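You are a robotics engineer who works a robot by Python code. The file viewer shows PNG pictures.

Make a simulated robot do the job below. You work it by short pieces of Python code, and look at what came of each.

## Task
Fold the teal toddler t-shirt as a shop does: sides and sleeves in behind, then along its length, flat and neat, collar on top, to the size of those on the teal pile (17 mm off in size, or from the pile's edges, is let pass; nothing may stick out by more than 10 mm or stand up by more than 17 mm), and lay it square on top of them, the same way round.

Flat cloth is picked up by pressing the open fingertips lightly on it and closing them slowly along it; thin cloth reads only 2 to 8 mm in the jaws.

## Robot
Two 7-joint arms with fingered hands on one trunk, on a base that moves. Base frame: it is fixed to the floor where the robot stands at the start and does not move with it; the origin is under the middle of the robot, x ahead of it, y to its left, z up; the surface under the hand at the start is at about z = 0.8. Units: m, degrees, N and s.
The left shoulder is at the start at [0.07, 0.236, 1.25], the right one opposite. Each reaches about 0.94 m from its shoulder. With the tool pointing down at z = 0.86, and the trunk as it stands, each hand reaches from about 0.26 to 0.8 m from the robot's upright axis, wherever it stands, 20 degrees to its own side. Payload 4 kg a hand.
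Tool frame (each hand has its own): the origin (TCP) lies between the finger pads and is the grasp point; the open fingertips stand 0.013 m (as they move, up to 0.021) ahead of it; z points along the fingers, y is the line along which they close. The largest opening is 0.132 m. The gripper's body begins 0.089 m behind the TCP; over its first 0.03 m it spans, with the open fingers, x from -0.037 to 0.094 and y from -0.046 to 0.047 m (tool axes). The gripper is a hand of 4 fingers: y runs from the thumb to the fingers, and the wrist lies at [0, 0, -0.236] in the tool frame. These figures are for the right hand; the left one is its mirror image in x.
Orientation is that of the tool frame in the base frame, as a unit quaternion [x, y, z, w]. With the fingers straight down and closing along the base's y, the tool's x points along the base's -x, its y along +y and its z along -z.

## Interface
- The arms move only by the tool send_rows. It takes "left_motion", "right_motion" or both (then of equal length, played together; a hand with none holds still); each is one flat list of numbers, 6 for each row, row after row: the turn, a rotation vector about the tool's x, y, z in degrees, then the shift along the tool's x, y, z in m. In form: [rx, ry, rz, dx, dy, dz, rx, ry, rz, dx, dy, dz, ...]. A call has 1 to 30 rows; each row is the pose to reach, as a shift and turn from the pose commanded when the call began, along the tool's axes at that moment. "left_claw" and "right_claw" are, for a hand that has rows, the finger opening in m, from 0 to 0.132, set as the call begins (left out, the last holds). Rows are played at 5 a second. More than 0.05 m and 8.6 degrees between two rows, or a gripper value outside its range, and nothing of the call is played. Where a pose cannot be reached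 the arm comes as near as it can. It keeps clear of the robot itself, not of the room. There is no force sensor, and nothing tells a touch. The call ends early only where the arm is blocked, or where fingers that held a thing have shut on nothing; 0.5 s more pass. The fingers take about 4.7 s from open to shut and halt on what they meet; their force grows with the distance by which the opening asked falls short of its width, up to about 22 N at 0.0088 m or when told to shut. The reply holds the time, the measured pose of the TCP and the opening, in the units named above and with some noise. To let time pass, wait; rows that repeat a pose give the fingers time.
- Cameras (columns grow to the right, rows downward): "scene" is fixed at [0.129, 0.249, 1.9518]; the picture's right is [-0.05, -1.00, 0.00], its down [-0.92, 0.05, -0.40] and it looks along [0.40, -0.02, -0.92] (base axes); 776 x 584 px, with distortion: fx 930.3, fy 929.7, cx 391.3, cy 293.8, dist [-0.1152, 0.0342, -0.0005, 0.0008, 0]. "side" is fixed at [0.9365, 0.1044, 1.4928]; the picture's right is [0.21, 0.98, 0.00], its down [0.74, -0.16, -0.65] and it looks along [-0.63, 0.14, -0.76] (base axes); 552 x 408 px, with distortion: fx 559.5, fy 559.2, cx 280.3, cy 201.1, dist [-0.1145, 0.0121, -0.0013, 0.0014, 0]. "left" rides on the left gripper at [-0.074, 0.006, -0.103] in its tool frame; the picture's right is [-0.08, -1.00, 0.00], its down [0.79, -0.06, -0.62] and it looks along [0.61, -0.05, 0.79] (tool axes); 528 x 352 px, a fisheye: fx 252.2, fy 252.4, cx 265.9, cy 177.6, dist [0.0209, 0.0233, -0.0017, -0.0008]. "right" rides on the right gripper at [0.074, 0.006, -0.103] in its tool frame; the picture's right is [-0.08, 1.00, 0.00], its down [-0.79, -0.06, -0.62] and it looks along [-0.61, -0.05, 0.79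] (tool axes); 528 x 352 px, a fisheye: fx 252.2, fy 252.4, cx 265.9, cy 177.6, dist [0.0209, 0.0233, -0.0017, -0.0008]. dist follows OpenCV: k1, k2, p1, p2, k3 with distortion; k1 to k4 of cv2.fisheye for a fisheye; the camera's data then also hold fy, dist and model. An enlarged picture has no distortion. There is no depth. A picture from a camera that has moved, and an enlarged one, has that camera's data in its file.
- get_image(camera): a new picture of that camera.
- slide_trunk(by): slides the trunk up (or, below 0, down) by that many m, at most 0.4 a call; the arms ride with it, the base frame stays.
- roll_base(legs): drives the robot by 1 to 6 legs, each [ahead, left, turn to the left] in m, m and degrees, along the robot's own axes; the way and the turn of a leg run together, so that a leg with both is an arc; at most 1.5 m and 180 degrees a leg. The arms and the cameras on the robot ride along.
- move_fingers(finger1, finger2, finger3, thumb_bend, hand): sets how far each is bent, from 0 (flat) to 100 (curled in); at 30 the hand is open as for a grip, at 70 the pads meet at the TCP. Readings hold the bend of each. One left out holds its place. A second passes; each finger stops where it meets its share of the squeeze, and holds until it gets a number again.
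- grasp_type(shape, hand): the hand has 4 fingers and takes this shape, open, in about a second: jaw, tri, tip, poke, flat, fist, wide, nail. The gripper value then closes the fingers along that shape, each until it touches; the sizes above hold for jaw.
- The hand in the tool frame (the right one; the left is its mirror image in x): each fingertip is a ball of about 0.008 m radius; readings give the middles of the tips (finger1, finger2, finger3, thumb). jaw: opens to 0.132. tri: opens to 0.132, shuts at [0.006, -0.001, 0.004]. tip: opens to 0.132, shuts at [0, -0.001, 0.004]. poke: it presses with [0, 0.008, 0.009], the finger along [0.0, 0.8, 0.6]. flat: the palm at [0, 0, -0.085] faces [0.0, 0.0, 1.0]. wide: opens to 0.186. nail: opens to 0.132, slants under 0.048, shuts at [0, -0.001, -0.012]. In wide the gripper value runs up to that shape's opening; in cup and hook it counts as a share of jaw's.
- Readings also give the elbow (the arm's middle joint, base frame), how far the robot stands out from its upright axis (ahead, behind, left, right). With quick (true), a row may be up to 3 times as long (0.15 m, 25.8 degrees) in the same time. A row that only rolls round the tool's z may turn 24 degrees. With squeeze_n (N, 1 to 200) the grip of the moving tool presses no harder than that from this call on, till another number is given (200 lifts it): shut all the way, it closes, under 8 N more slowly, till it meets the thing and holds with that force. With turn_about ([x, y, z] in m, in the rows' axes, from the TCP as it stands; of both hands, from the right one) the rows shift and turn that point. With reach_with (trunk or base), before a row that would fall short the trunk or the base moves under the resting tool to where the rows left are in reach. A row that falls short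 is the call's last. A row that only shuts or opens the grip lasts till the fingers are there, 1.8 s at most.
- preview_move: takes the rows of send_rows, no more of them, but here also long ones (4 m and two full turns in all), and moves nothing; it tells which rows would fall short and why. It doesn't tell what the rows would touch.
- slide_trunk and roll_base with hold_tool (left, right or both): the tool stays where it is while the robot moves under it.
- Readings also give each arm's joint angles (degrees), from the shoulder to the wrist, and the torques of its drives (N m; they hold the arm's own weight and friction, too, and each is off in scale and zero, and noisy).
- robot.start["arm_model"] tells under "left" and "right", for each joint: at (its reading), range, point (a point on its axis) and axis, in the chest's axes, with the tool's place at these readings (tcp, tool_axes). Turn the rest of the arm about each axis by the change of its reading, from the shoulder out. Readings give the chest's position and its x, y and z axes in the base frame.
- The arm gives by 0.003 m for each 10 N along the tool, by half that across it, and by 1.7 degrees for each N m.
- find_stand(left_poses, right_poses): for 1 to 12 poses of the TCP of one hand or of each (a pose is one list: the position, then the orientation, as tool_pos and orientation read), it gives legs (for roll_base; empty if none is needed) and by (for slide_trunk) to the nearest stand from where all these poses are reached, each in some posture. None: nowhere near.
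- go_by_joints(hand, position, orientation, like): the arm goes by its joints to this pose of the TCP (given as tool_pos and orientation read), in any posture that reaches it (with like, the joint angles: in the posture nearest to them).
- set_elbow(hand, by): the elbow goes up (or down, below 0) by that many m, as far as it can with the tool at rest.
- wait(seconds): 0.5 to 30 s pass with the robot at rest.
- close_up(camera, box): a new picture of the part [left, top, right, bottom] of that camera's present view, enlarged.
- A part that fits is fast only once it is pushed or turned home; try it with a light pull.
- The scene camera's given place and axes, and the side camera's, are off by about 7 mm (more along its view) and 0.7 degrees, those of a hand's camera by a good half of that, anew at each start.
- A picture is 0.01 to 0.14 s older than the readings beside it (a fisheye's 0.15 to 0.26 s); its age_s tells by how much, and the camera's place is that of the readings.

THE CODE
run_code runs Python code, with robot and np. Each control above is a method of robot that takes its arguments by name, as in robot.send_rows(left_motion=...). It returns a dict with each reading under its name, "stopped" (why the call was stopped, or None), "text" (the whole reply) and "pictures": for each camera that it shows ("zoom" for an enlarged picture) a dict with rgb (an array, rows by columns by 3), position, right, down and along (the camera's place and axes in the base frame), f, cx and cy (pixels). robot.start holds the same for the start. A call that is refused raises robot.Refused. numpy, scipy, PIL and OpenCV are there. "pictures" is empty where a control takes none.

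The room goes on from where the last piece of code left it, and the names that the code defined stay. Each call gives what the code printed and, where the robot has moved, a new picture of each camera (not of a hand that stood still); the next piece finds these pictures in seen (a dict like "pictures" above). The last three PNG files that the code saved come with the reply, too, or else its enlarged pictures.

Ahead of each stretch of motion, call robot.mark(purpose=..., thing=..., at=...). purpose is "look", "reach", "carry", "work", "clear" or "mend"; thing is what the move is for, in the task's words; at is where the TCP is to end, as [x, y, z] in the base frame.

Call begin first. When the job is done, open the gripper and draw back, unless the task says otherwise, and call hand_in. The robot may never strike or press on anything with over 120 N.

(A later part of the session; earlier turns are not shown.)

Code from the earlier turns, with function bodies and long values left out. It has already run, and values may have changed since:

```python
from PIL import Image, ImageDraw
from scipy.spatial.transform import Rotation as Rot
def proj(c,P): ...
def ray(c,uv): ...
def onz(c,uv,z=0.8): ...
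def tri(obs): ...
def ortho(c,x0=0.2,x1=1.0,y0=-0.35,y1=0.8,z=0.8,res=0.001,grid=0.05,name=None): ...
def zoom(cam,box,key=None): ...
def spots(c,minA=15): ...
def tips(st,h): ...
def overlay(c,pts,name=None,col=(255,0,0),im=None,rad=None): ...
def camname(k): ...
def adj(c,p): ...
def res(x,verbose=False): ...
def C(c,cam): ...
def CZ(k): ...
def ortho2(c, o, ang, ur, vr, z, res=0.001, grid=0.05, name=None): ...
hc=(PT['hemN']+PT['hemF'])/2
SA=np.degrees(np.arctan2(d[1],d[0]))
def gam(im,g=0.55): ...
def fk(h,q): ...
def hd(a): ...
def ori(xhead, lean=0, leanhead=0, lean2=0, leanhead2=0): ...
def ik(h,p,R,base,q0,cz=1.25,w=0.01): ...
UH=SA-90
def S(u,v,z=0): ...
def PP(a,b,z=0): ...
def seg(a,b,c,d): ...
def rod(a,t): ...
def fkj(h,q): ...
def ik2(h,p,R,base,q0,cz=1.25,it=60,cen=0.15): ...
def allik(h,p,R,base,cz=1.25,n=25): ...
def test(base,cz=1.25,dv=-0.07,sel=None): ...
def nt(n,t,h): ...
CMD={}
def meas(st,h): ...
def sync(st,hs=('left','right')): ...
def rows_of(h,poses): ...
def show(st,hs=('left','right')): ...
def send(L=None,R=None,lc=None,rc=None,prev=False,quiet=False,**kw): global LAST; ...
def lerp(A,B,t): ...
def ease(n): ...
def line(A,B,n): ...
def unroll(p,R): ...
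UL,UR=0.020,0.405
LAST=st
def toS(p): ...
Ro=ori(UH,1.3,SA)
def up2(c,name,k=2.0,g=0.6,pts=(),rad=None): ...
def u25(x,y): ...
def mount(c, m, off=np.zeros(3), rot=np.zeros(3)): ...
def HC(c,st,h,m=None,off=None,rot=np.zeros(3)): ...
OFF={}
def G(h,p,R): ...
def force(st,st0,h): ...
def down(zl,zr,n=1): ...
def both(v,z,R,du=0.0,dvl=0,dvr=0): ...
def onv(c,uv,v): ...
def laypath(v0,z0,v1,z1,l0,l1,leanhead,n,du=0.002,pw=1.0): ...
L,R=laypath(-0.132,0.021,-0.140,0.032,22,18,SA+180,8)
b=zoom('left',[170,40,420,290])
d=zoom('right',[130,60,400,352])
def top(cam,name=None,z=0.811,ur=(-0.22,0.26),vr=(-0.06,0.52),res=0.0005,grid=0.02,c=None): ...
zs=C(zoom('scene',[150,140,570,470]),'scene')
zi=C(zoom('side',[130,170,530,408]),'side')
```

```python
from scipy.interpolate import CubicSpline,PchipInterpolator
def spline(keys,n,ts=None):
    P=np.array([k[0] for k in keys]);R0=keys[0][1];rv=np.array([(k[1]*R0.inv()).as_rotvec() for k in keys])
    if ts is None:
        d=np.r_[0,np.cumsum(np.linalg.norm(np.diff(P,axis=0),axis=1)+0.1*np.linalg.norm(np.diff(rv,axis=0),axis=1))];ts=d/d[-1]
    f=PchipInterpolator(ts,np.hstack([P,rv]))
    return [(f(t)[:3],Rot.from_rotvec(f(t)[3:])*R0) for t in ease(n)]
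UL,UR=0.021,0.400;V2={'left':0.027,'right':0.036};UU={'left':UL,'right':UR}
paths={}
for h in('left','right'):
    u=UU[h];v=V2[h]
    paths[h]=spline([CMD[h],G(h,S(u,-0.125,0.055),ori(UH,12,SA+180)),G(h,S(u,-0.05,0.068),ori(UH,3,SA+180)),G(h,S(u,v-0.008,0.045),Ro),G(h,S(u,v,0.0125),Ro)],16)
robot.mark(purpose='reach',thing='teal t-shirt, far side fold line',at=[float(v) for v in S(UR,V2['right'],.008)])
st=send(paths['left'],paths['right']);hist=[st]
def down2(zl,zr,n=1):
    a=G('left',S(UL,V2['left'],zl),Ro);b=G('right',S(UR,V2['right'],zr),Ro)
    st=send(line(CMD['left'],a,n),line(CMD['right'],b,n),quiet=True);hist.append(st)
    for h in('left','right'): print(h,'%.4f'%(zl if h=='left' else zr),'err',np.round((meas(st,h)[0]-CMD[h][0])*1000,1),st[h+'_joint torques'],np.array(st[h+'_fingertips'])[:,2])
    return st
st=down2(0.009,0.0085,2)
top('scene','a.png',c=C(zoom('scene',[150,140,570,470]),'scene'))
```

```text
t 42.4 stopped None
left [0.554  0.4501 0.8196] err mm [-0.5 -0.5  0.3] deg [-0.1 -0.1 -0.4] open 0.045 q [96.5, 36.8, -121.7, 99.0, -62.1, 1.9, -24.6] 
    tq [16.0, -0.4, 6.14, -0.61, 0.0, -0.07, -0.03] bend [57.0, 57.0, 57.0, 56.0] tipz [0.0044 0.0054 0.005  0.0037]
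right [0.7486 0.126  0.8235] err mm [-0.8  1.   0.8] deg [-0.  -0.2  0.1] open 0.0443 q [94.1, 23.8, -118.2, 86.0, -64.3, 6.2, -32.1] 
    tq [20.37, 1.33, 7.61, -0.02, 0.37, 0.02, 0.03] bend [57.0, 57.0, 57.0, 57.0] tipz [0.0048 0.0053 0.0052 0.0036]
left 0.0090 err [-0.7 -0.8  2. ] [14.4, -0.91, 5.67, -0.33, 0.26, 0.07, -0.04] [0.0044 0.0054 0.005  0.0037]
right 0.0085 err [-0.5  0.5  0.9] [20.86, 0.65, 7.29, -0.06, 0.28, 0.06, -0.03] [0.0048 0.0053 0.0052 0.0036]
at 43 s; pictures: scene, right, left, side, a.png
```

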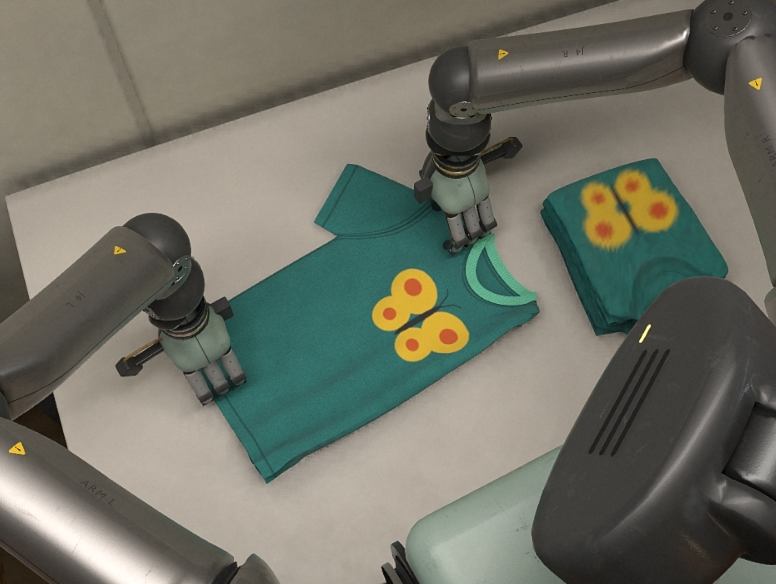

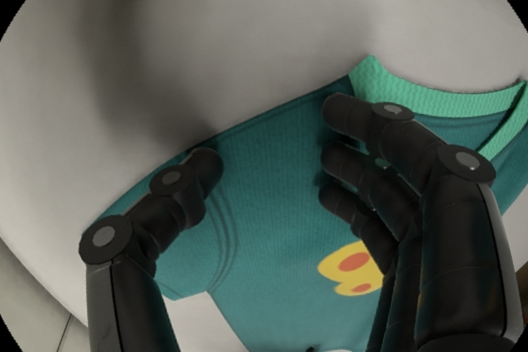

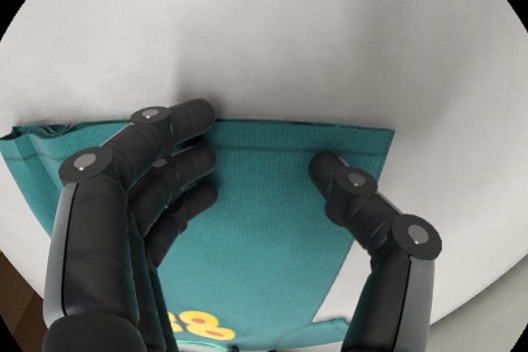

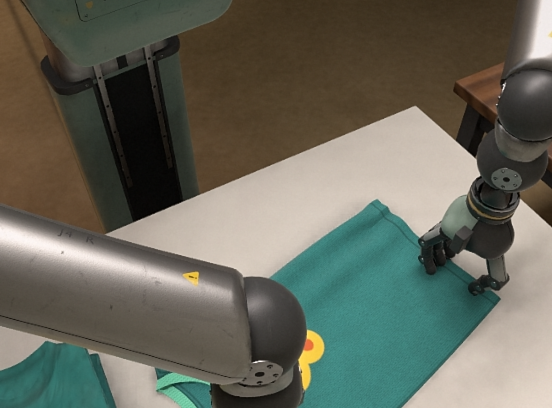

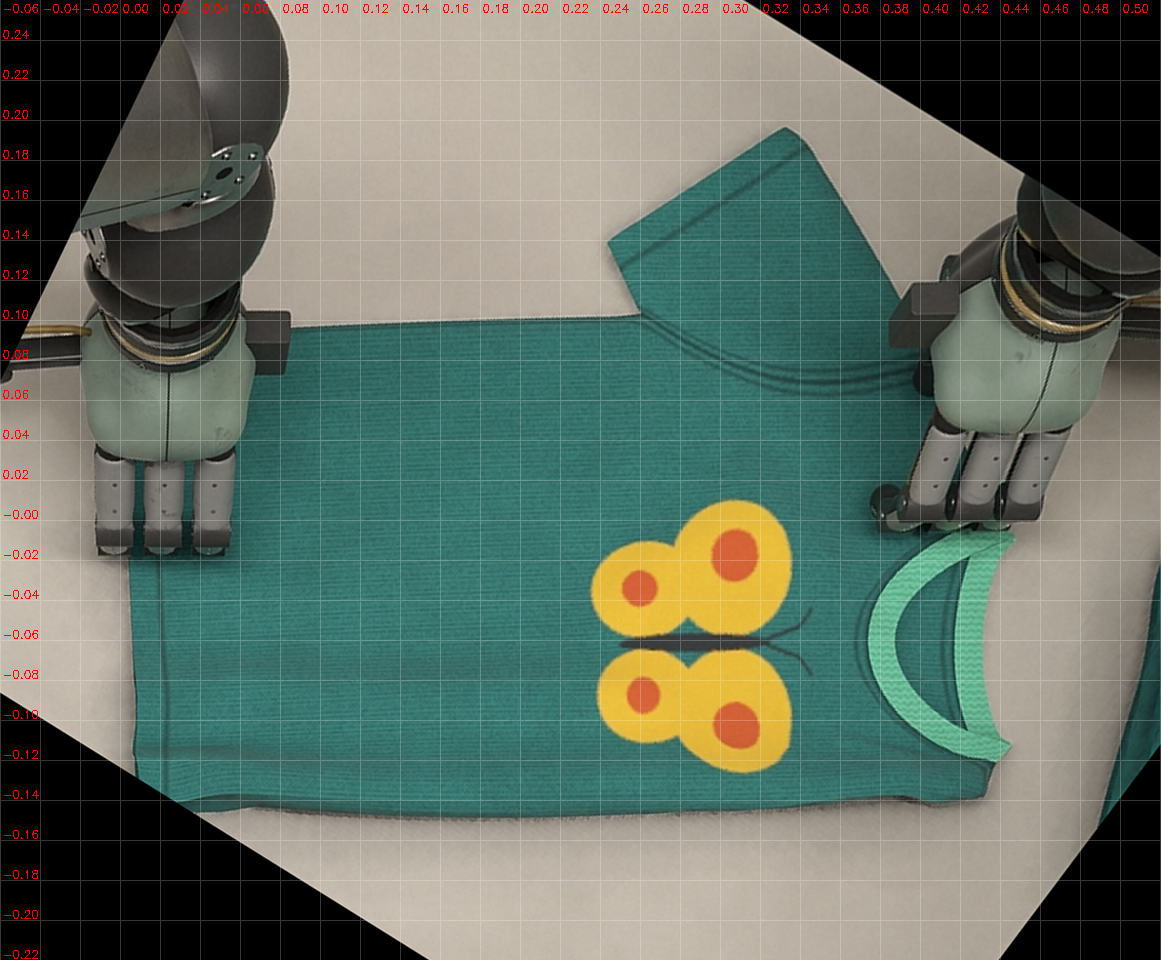

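```python
robot.mark(purpose='work',thing='teal t-shirt, pinch the far side fold line',at=[float(v) for v in S(UR,V2['right']-0.025,.008)])
fr=[0.125,0.25,0.375,0.5,0.625,0.75,0.875,0.96,1.0]
L=[G('left',S(UL,V2['left']-0.025*t,0.009),Ro) for t in fr];R=[G('right',S(UR,V2['right']-0.025*t,0.0073),Ro) for t in fr]
st=send(L,R,lc=0,rc=0)
print(st['left_fingertips'],st['right_fingertips'])
b=zoom('left',[130,60,400,260]);c=zoom('right',[130,60,400,260])
Image.fromarray(np.hstack([gam(b['rgb']),gam(c['rgb'])])).save('b.png')
top('scene','a.png',c=C(zoom('scene',[130,140,570,500]),'scene'))
```

```text
t 45.3 stopped None
left [0.5317 0.4374 0.8186] err mm [-0.9 -1.2  2.8] deg [-0.  -0.2 -0.3] open 0.0 q [96.3, 38.8, -121.5, 104.4, -62.4, -0.9, -21.9] 
    tq [12.64, -1.39, 4.71, -0.76, -0.06, 0.1, -0.08] bend [72.0, 70.0, 71.0, 69.0] tipz [0.0071 0.0076 0.006  0.0043]
right [0.7269 0.1141 0.8198] err mm [-0.5  1.1  2.3] deg [ 0.1 -0.4  0.1] open 0.0 q [93.7, 26.3, -117.8, 91.8, -64.2, 3.2, -29.3] 
    tq [18.17, 1.05, 6.75, 0.32, 0.18, 0.32, -0.02] bend [71.0, 70.0, 70.0, 70.0] tipz [0.0049 0.0061 0.0049 0.0042]
[[-0.0229, 0.0007, 0.0071], [0.0006, 0.0058, 0.0076], [0.0234, 0.004, 0.006], [0.0005, -0.0129, 0.0043]] [[0.0229, 0.0059, 0.0049], [-0.0006, 0.0076, 0.0061], [-0.0231, 0.0089, 0.0049], [-0.0001, -0.0115, 0.0042]]
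at 46 s; pictures: scene, right, left, side, b.png, a.png
```

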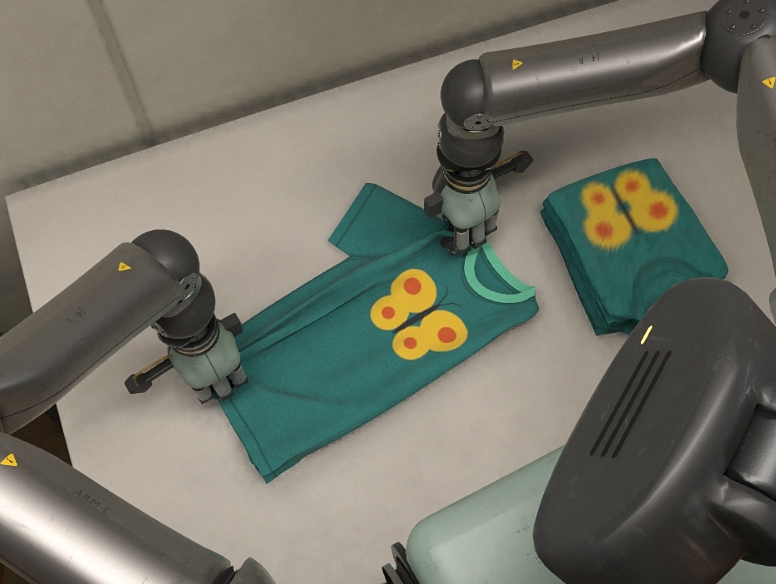

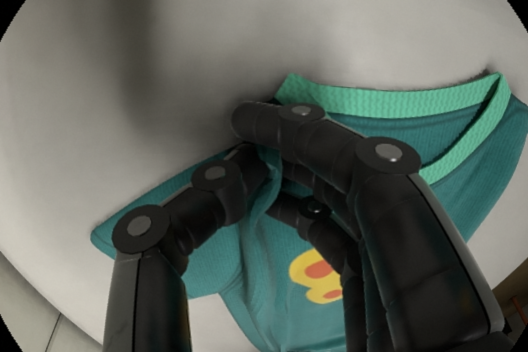

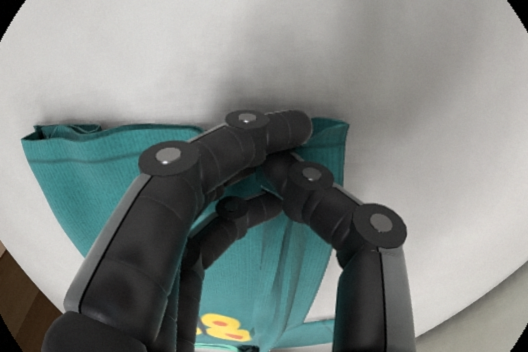

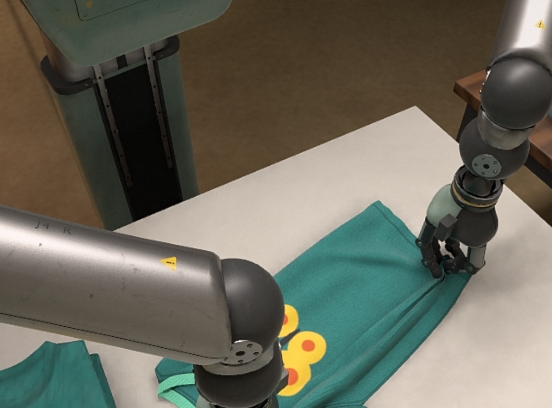

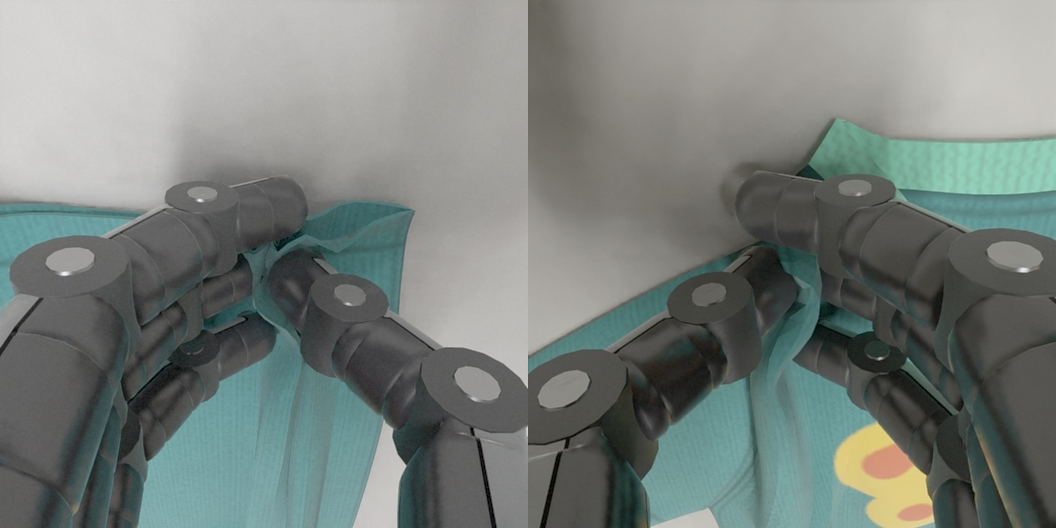

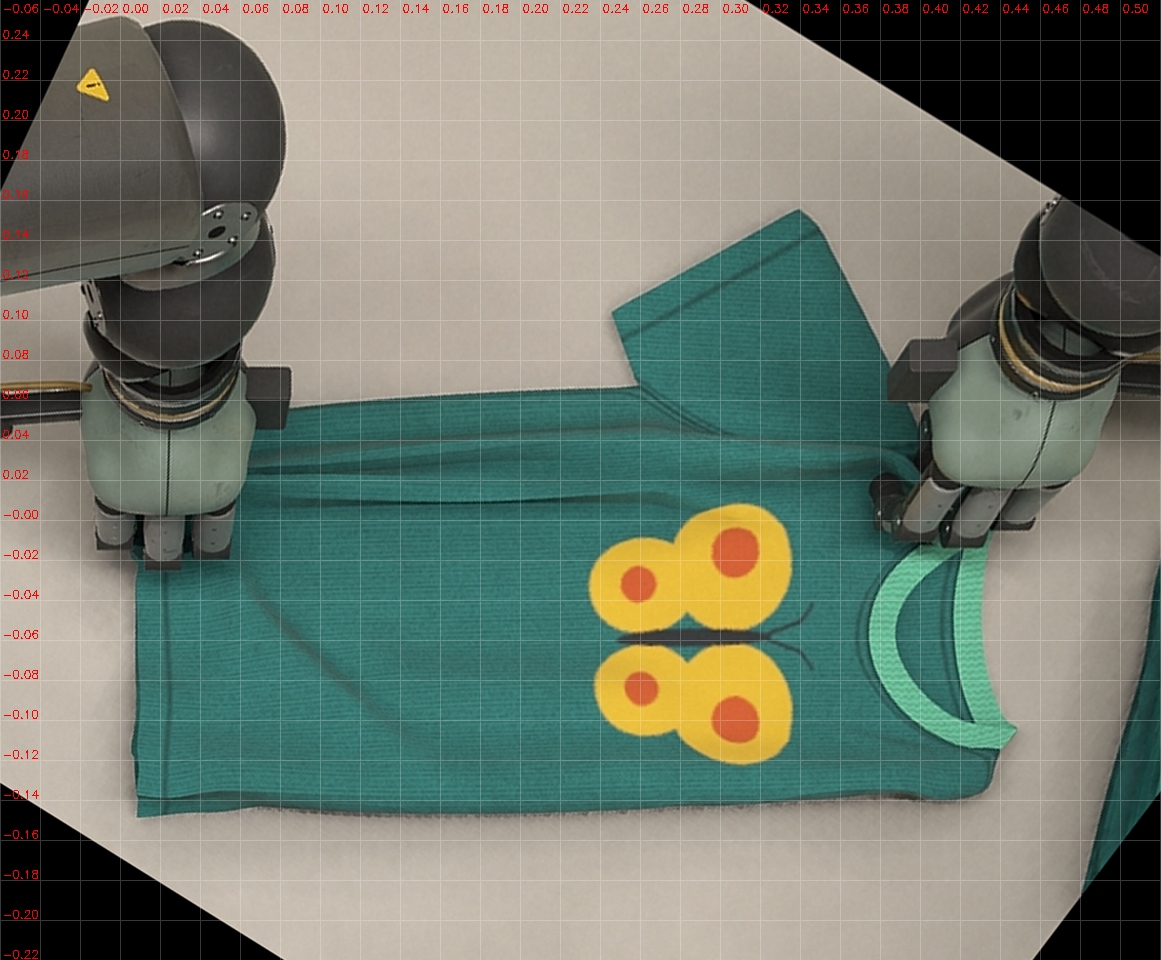

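```python
def both2(dv,z,R,du=0.0): return G('left',S(UL-du,V2['left']+dv,z),R),G('right',S(UR+du,V2['right']+dv,z),R)
robot.mark(purpose='work',thing='teal t-shirt, lift the far fold line so that side and sleeve hang',at=[float(v) for v in S(UR,V2['right']-0.143,.148)])
keys=[both2(-0.030,0.022,Ro),both2(-0.055,0.055,Ro,0.001),both2(-0.143,0.148,Ro,0.002)]
L=spline([CMD['left']]+[k[0] for k in keys],18);R=spline([CMD['right']]+[k[1] for k in keys],18)
st=send(L,R)
b=zoom('left',[150,40,400,290]);d=zoom('right',[150,60,400,352])
Image.fromarray(np.hstack([gam(b['rgb']),gam(d['rgb'])])).save('a.png')
Image.fromarray(gam(zoom('side',[130,130,552,408])['rgb'])).save('b.png')
```

```text
t 50.7 stopped None
left [0.4275 0.3827 0.9556] err mm [-0.5 -1.1  0.8] deg [ 0.  -0.1  0.1] open 0.0 q [117.3, 48.2, -117.9, 137.3, -72.3, 8.1, 0.6] 
    tq [10.22, -3.85, 4.99, -1.72, -0.62, 0.0, -0.09] bend [78.0, 67.0, 76.0, 73.0] tipz [-0.0003  0.008   0.0011  0.0011]
right [0.6241 0.0559 0.9584] err mm [-0.7  1.1  0.2] deg [-0.  -0.2  0.1] open 0.0 q [116.2, 37.0, -117.1, 126.8, -69.4, 11.2, -8.0] 
    tq [15.46, 0.24, 6.58, -0.93, -0.12, -0.04, 0.0] bend [78.0, 68.0, 73.0, 70.0] tipz [-0.0005  0.0066  0.0036  0.0017]
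at 52 s; pictures: scene, right, left, side, a.png, b.png
```

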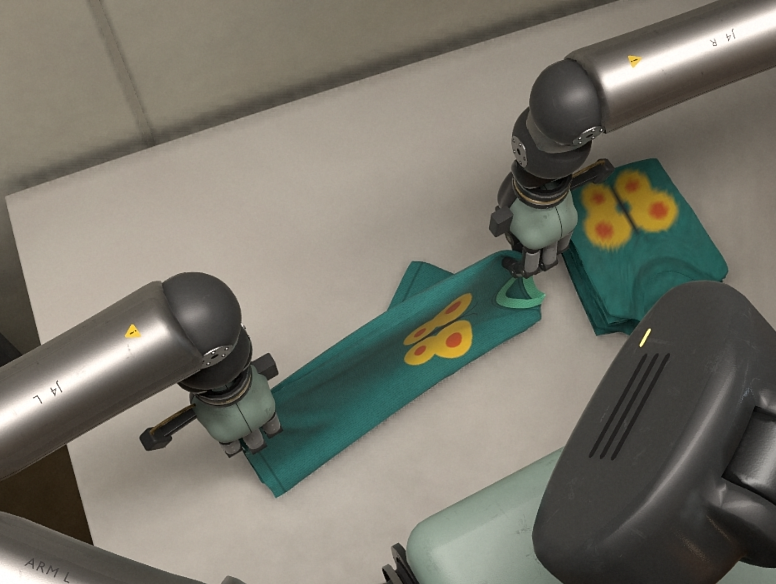

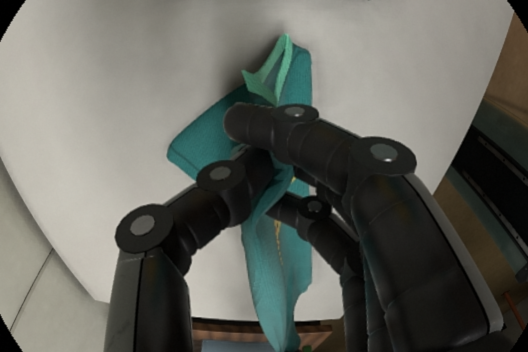

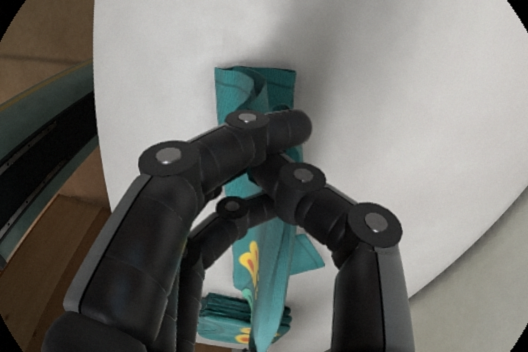

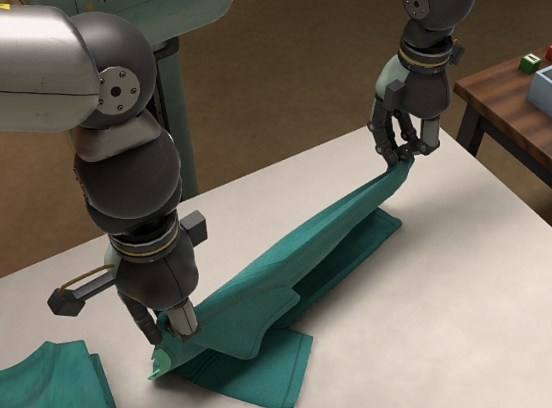

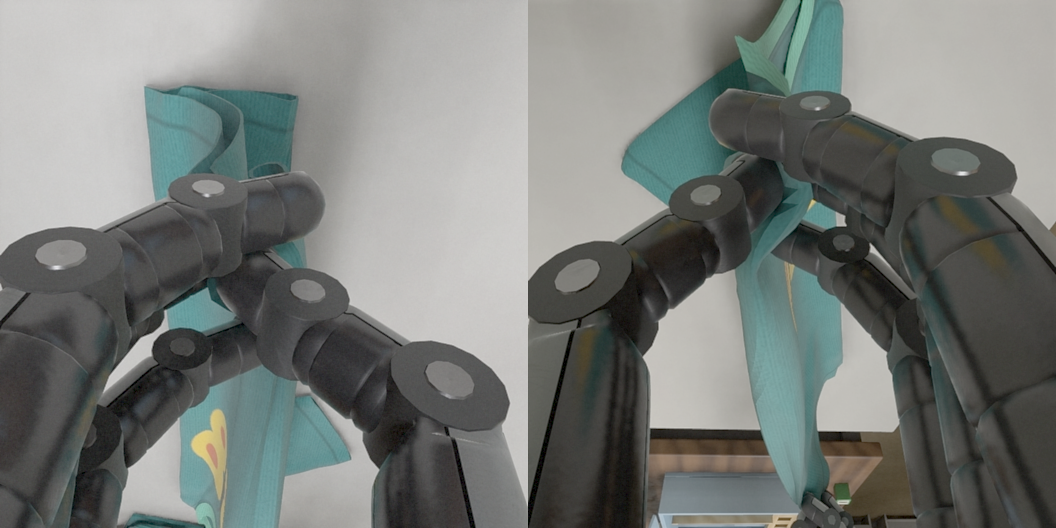

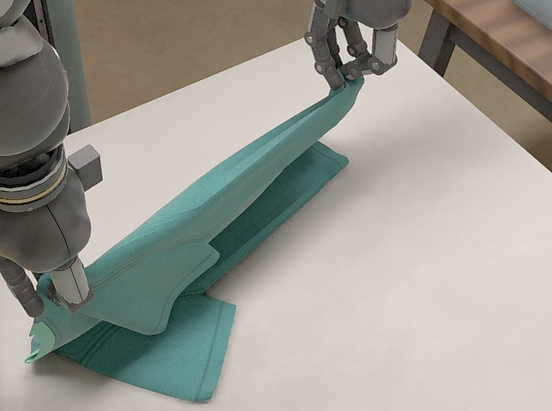

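```python
zi=C(zoom('side',[130,130,552,408]),'side');zs=C(zoom('scene',[200,220,570,520]),'scene')
a=top('side',c=zi,z=0.808,ur=(-0.2,0.06));b=top('scene',c=zs,z=0.808,ur=(-0.2,0.06))
Image.fromarray(np.vstack([gam(a,0.7),gam(b,0.7)])).save('a.png')
for v in(-0.10,-0.085,-0.07): print(v,onv(zi,[(160,335),(219,253),(209,243),(357,100)],v))
```

```text
-0.1 [[ 0.3013 -0.1    -0.0792]
 [ 0.2136 -0.1     0.0056]
 [ 0.2293 -0.1     0.0425]
 [ 0.01   -0.1     0.1129]]
-0.085 [[ 0.3117 -0.085  -0.0402]
 [ 0.2285 -0.085   0.0402]
 [ 0.2434 -0.085   0.0753]
 [ 0.0353 -0.085   0.1421]]
-0.07 [[ 0.3221 -0.07   -0.0013]
 [ 0.2433 -0.07    0.0748]
 [ 0.2575 -0.07    0.108 ]
 [ 0.0606 -0.07    0.1712]]
at 52 s; pictures: a.png
```

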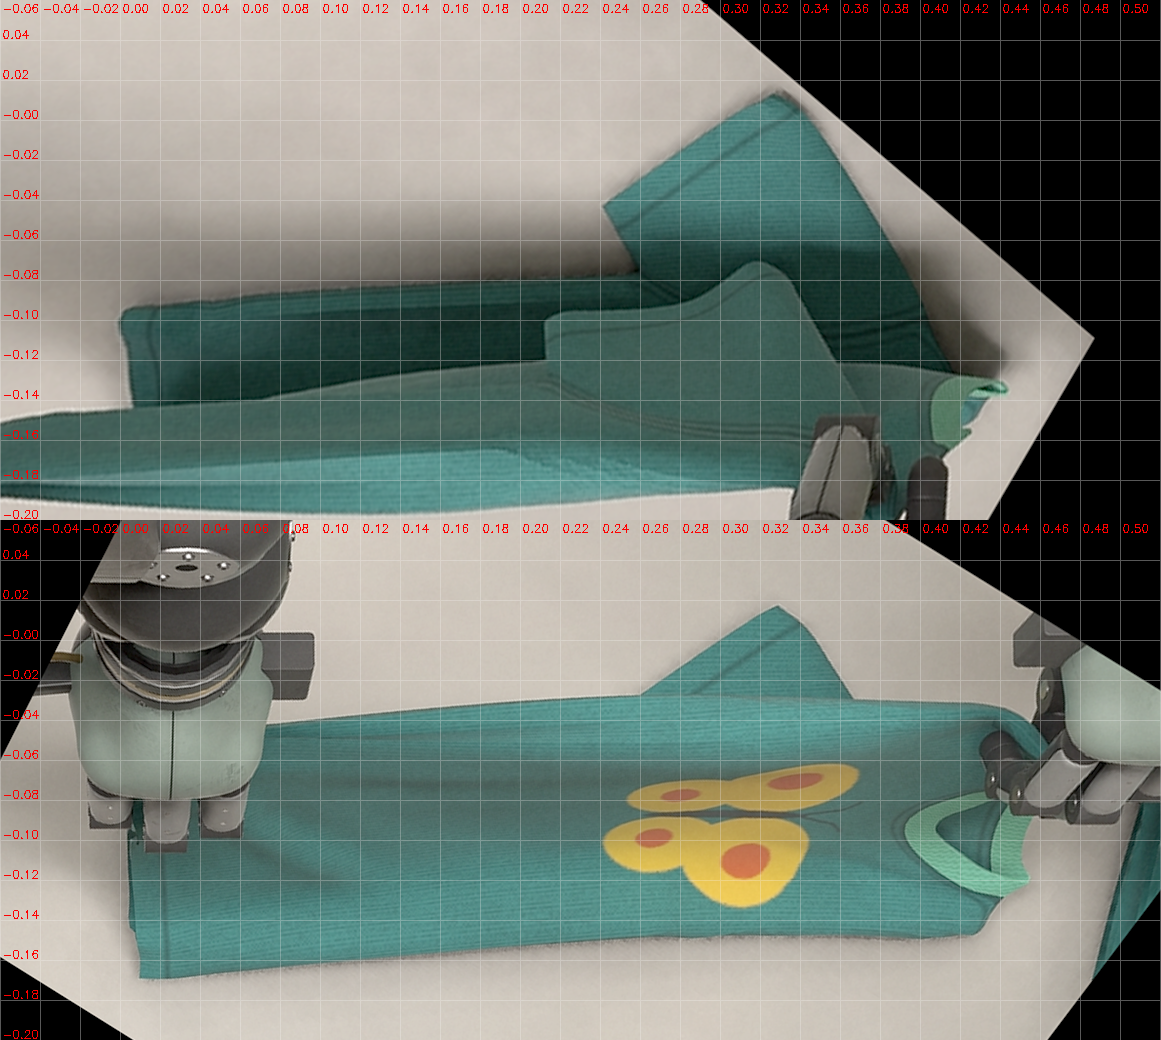

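```python
robot.mark(purpose='work',thing='teal t-shirt, lay the far side and sleeve in behind',at=[float(v) for v in S(UR,V2['right']-0.02,.021)])
keys=[both2(-0.125,0.150,ori(UH,13,SA),0.002),both2(-0.105,0.140,ori(UH,23,SA),0.002)]
L=spline([CMD['left']]+[k[0] for k in keys],9);R=spline([CMD['right']]+[k[1] for k in keys],9)
st=send(L,R)
b=zoom('left',[150,40,400,290]);d=zoom('right',[150,30,400,352])
Image.fromarray(np.hstack([gam(b['rgb']),gam(d['rgb'])])).save('a.png')
Image.fromarray(gam(zoom('side',[130,130,552,408])['rgb'])).save('b.png')
```

```text
t 54.2 stopped None
left [0.4609 0.4009 0.9473] err mm [-0.5 -1.1  0.5] deg [ 0.1  0.1 -0.1] open 0.0 q [114.2, 37.3, -125.1, 109.9, -72.7, 33.0, -19.3] 
    tq [14.74, -1.8, 5.34, -2.43, -1.13, 0.28, -0.09] bend [78.0, 67.0, 76.0, 73.0] tipz [-0.0003  0.008   0.0011  0.0011]
right [0.6567 0.0741 0.9505] err mm [-1.5  1.1  0.3] deg [0.1 0.  0.2] open 0.0 q [112.9, 22.6, -125.7, 97.1, -72.2, 38.5, -27.8] 
    tq [20.21, 1.5, 6.71, -1.38, -0.31, 0.2, 0.08] bend [78.0, 67.0, 73.0, 71.0] tipz [-0.0005  0.0066  0.0036  0.0023]
at 55 s; pictures: scene, right, left, side, a.png, b.png
```

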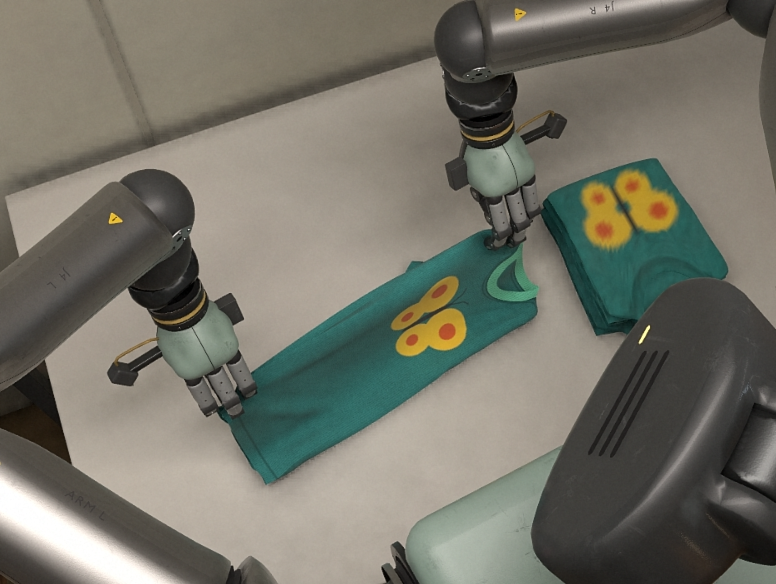

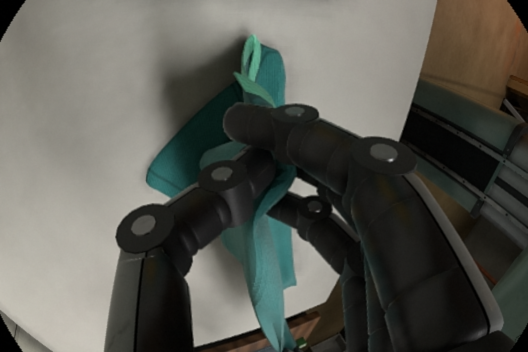

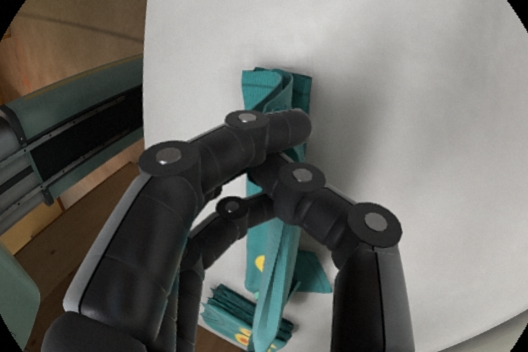

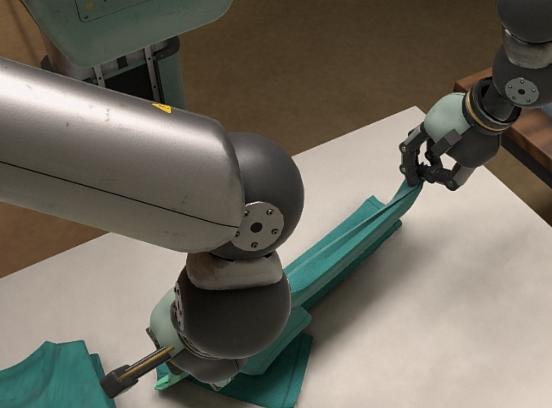

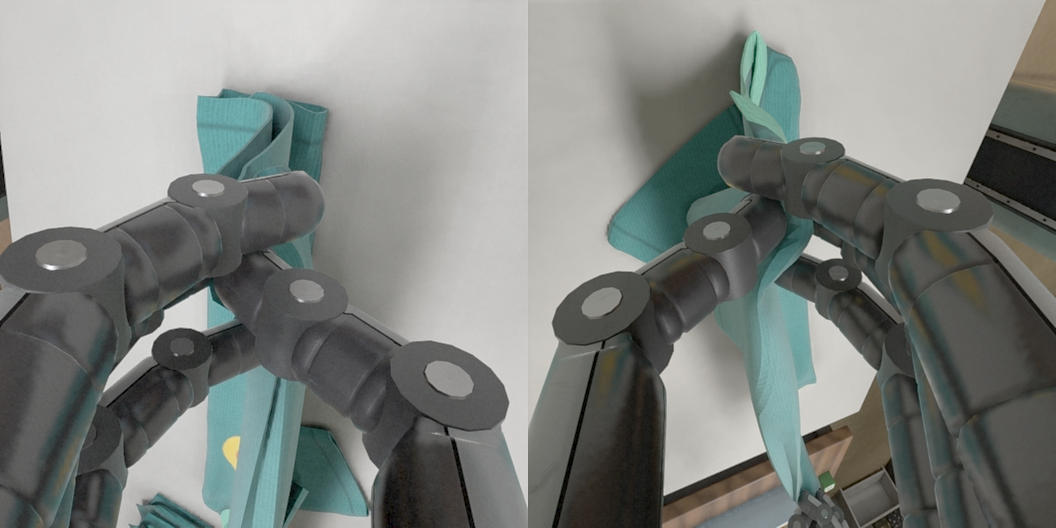

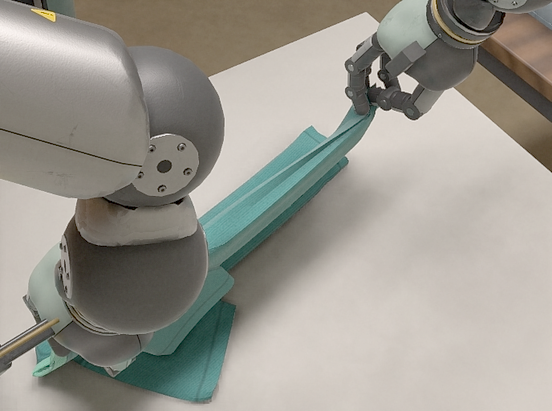

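```python
zi=C(zoom('side',[180,270,340,408]),'side');zr=HC(zoom('right',[140,80,300,260]),LAST,'right');zl=HC(zoom('left',[250,210,350,320]),LAST,'left')
Image.fromarray(gam(zi['rgb'])).save('a.png');Image.fromarray(np.hstack([gam(zr['rgb']),gam(zl['rgb'])])).save('b.png')
```

```text
at 55 s; pictures: a.png, b.png
```

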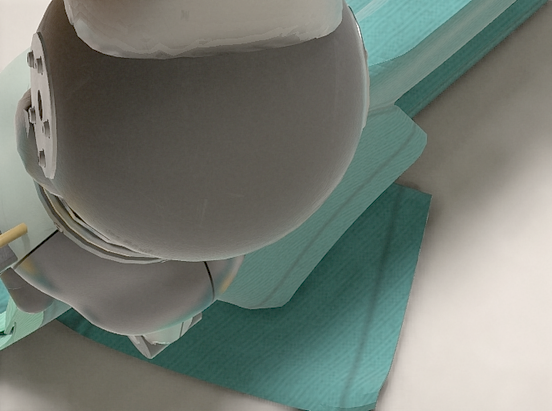

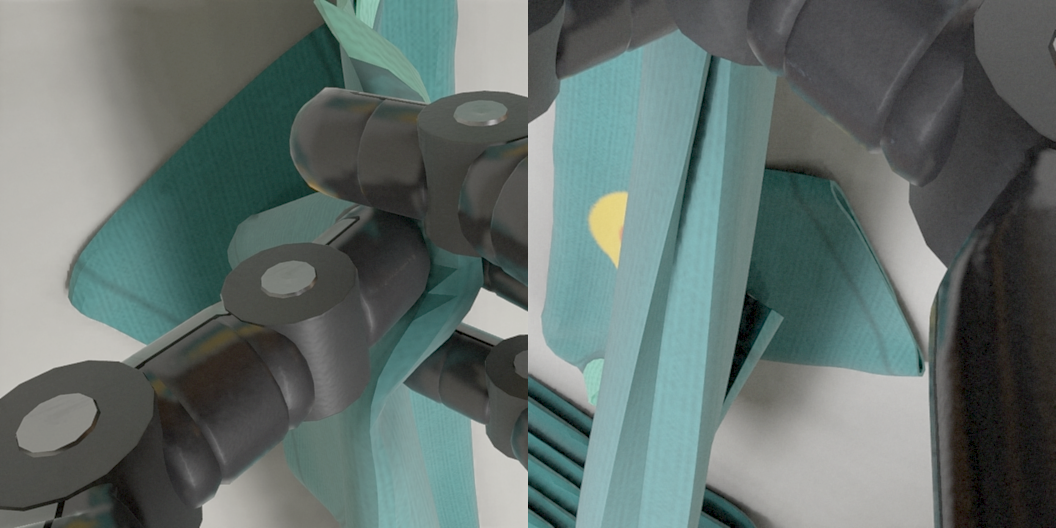

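```python
for o in ([(zi,(283,306)),(zr,(230,252))],[(zi,(427,140)),(zl,(254,316))],[(zi,(427,140)),(zr,(290,467))],[(zi,(431,195)),(zl,(307,181))],[(zi,(375,409)),(zl,(395,372)),(zr,(70,290))]):
    p,e=tri(o);print(toS(p),e)
print(toS(CMD['right'][0]+OFF['right']))
```

```text
[ 0.3286 -0.0436  0.0075] [array([-0. ,  0.6]), array([0.6, 0.3])]
[ 0.2466 -0.0415  0.0586] [array([2.7, 2.4]), array([-4.9, -0.2])]
[ 0.2451 -0.0432  0.0514] [array([1.7, 5.9]), array([6.1, 1.5])]
[ 0.2425 -0.039   0.0061] [array([3.4, 2.8]), array([-5.8, -0.2])]
[0.3289 0.0158 0.0062] [array([-2.3,  2.9]), array([-1.1, -1.9]), array([0.2, 4.2])]
[ 0.402 -0.069  0.14 ]
at 55 s; pictures: none, as the robot has not moved
```

```python
robot.mark(purpose='work',thing='teal t-shirt, bring the far sleeve in over the first fold',at=[float(v) for v in S(UR,V2['right']-0.174,.164)])
keys=[both2(-0.128,0.156,ori(UH,28,SA),0.002),both2(-0.174,0.164,ori(UH,35,SA),0.002)]
L=spline([CMD['left']]+[k[0] for k in keys],10);R=spline([CMD['right']]+[k[1] for k in keys],10)
o=send(L,R,prev=True)
if 'every row is in reach' in o['text']:
    st=send(L,R)
    zi=C(zoom('side',[130,130,552,408]),'side');zr=HC(zoom('right',[130,20,370,300]),LAST,'right');zl=HC(zoom('left',[170,50,400,330]),LAST,'left')
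    Image.fromarray(gam(zi['rgb'])).save('a.png');Image.fromarray(np.hstack([gam(zr['rgb']),gam(zl['rgb'])])).save('b.png')
```

```text
every row is in reach
left fingertips at the last pose, as now bent (base frame): [[0.398, 0.393, 0.965], [0.388, 0.362, 0.971], [0.415, 0.35, 0.967], [0.402, 0.369, 0.968]]
right fingertips at the last pose, as now bent (base frame): [[0.615, 0.024, 0.969], [0.585, 0.034, 0.975], [0.584, 0.06, 0.972], [0.601, 0.043, 0.969]]
t 57.2 stopped None
left [0.4003 0.3677 0.9717] err mm [-0.5 -1.3  0.9] deg [ 0.1 -0.3 -0.1] open 0.0 q [116.8, 37.9, -127.5, 115.8, -72.4, 43.9, -16.6] 
    tq [13.73, -2.7, 4.99, -1.96, -1.13, 0.73, -0.08] bend [78.0, 67.0, 76.0, 74.0] tipz [-0.0003  0.008   0.0011  0.0011]
right [0.5965 0.0405 0.9747] err mm [-1.1  0.6  0.5] deg [ 0.3 -0.3 -0.3] open 0.0 q [115.6, 23.2, -127.9, 103.5, -73.4, 49.0, -25.9] 
    tq [19.0, 0.28, 6.02, -1.64, -0.46, 0.57, -0.01] bend [78.0, 67.0, 73.0, 71.0] tipz [-0.0005  0.0085  0.0036  0.0023]
at 58 s; pictures: scene, right, left, side, a.png, b.png
```

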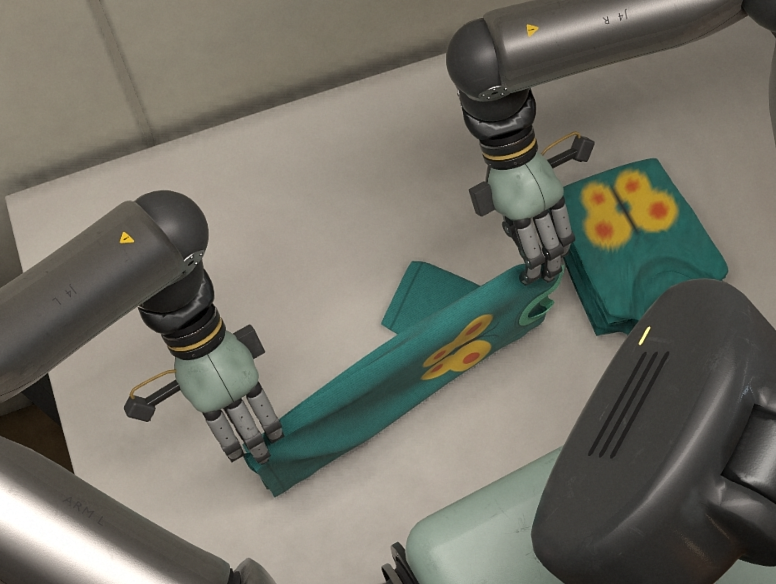

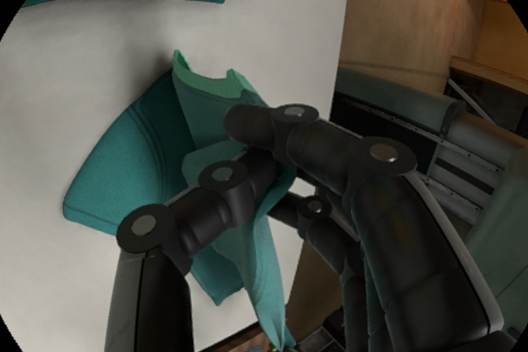

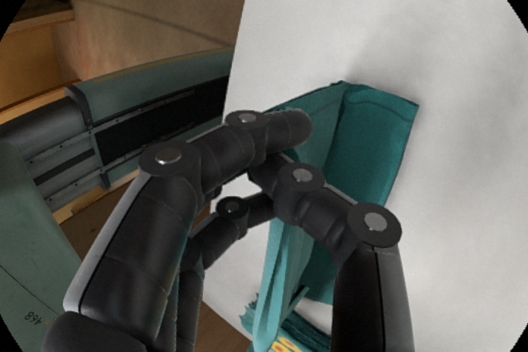

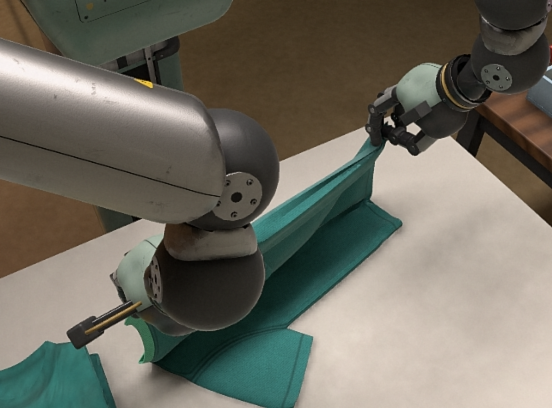

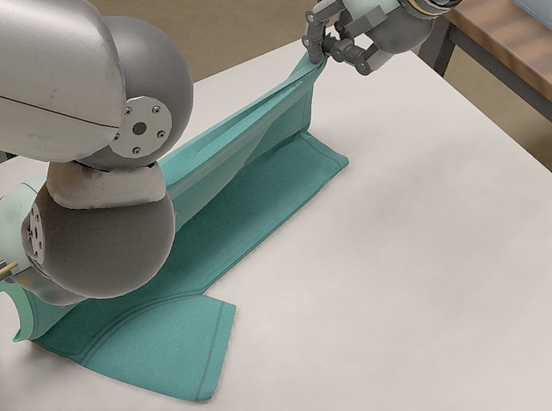

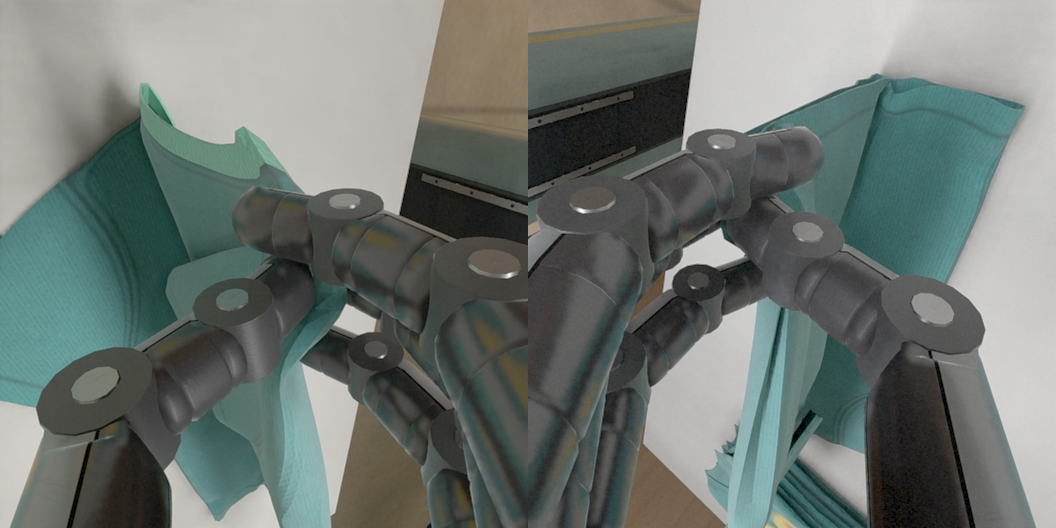

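```python
def onu(c,uv,u):
    d=ray(c,uv);n=hd(UH);t=((S(u,0)-c['position'])@n)/(d@n);return np.array([toS(p) for p in c['position']+d*t[:,None]])
print('tip',onu(zr,[(167,285)],0.329),'lower',onu(zl,[(823-528,417)],0.246))
robot.mark(purpose='work',thing='teal t-shirt, lay the far side and sleeve in behind',at=[float(v) for v in S(UR,V2['right']-0.02,.021)])
keys=[both2(-0.155,0.141,ori(UH,35,SA),0.002),both2(-0.125,0.115,ori(UH,35,SA),0.002),both2(-0.108,0.095,ori(UH,34,SA),0.002)]
L=spline([CMD['left']]+[k[0] for k in keys],12);R=spline([CMD['right']]+[k[1] for k in keys],12)
st=send(L,R)
zi=C(zoom('side',[130,130,552,408]),'side');zr=HC(zoom('right',[110,20,370,300]),LAST,'right');zl=HC(zoom('left',[170,50,400,330]),LAST,'left')
Image.fromarray(gam(zi['rgb'])).save('a.png');Image.fromarray(np.hstack([gam(zr['rgb']),gam(zl['rgb'])])).save('b.png')
```

```text
tip [[ 0.329  -0.1226  0.0176]] lower [[ 0.246  -0.1132  0.0771]]
t 61.1 stopped None
left [0.4583 0.3996 0.9019] err mm [-0.5 -1.   0.1] deg [ 0.1  0.  -0.1] open 0.0 q [107.7, 29.4, -132.2, 97.3, -70.2, 42.4, -26.8] 
    tq [15.96, -0.78, 4.79, -1.83, -1.16, 0.44, 0.0] bend [78.0, 67.0, 76.0, 74.0] tipz [-0.0003  0.008   0.0011  0.0011]
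right [0.6551 0.0728 0.9053] err mm [-0.4  1.3  0.1] deg [-0.1 -0.  -0.1] open 0.0 q [106.7, 13.0, -134.9, 82.9, -71.4, 50.4, -36.2] 
    tq [21.42, 2.1, 5.35, -1.7, -0.51, 0.22, 0.08] bend [78.0, 67.0, 73.0, 71.0] tipz [-0.0005  0.0085  0.0036  0.0023]
at 61 s; pictures: scene, right, left, side, a.png, b.png
```

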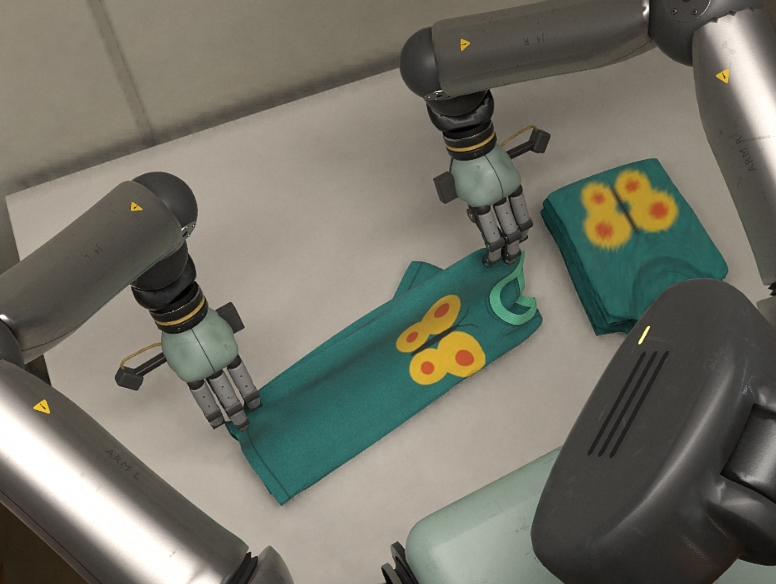

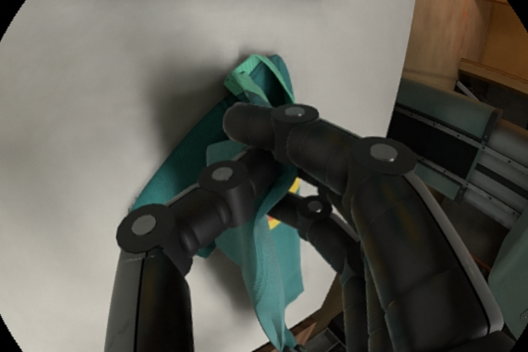

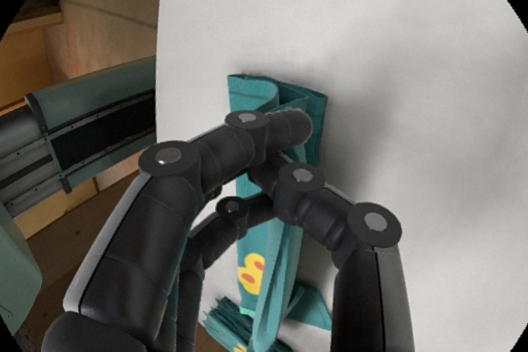

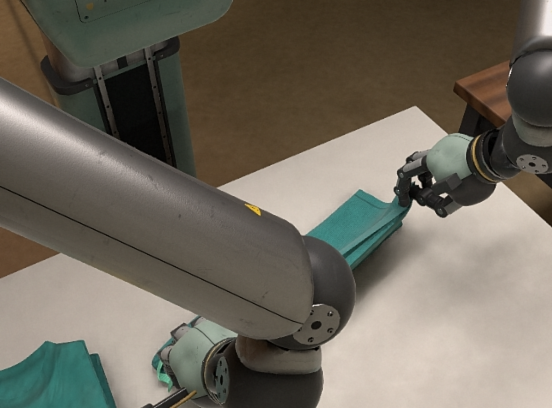

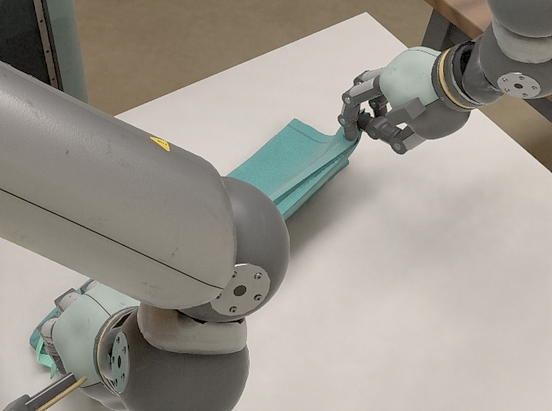

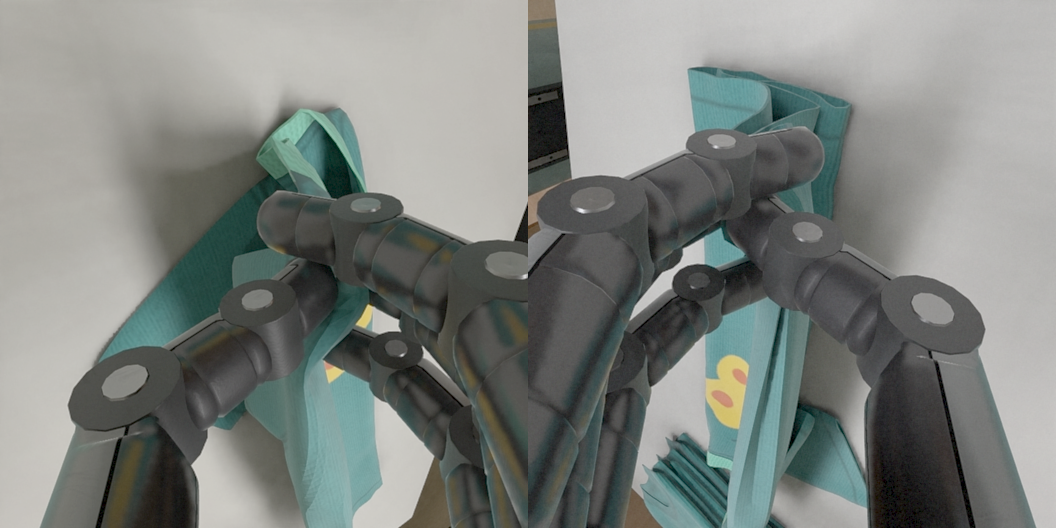

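```python
zr=HC(zoom('right',[180,100,280,270]),LAST,'right');zl=HC(zoom('left',[260,240,350,335]),LAST,'left')
Image.fromarray(np.hstack([gam(zr['rgb'],0.5),gam(zl['rgb'],0.5)])).save('b.png')
zs=C(zoom('scene',[200,220,570,520]),'scene');top('scene','a.png',c=zs,z=0.812,ur=(-0.22,0.06))
```

```text
at 61 s; pictures: b.png, a.png
```

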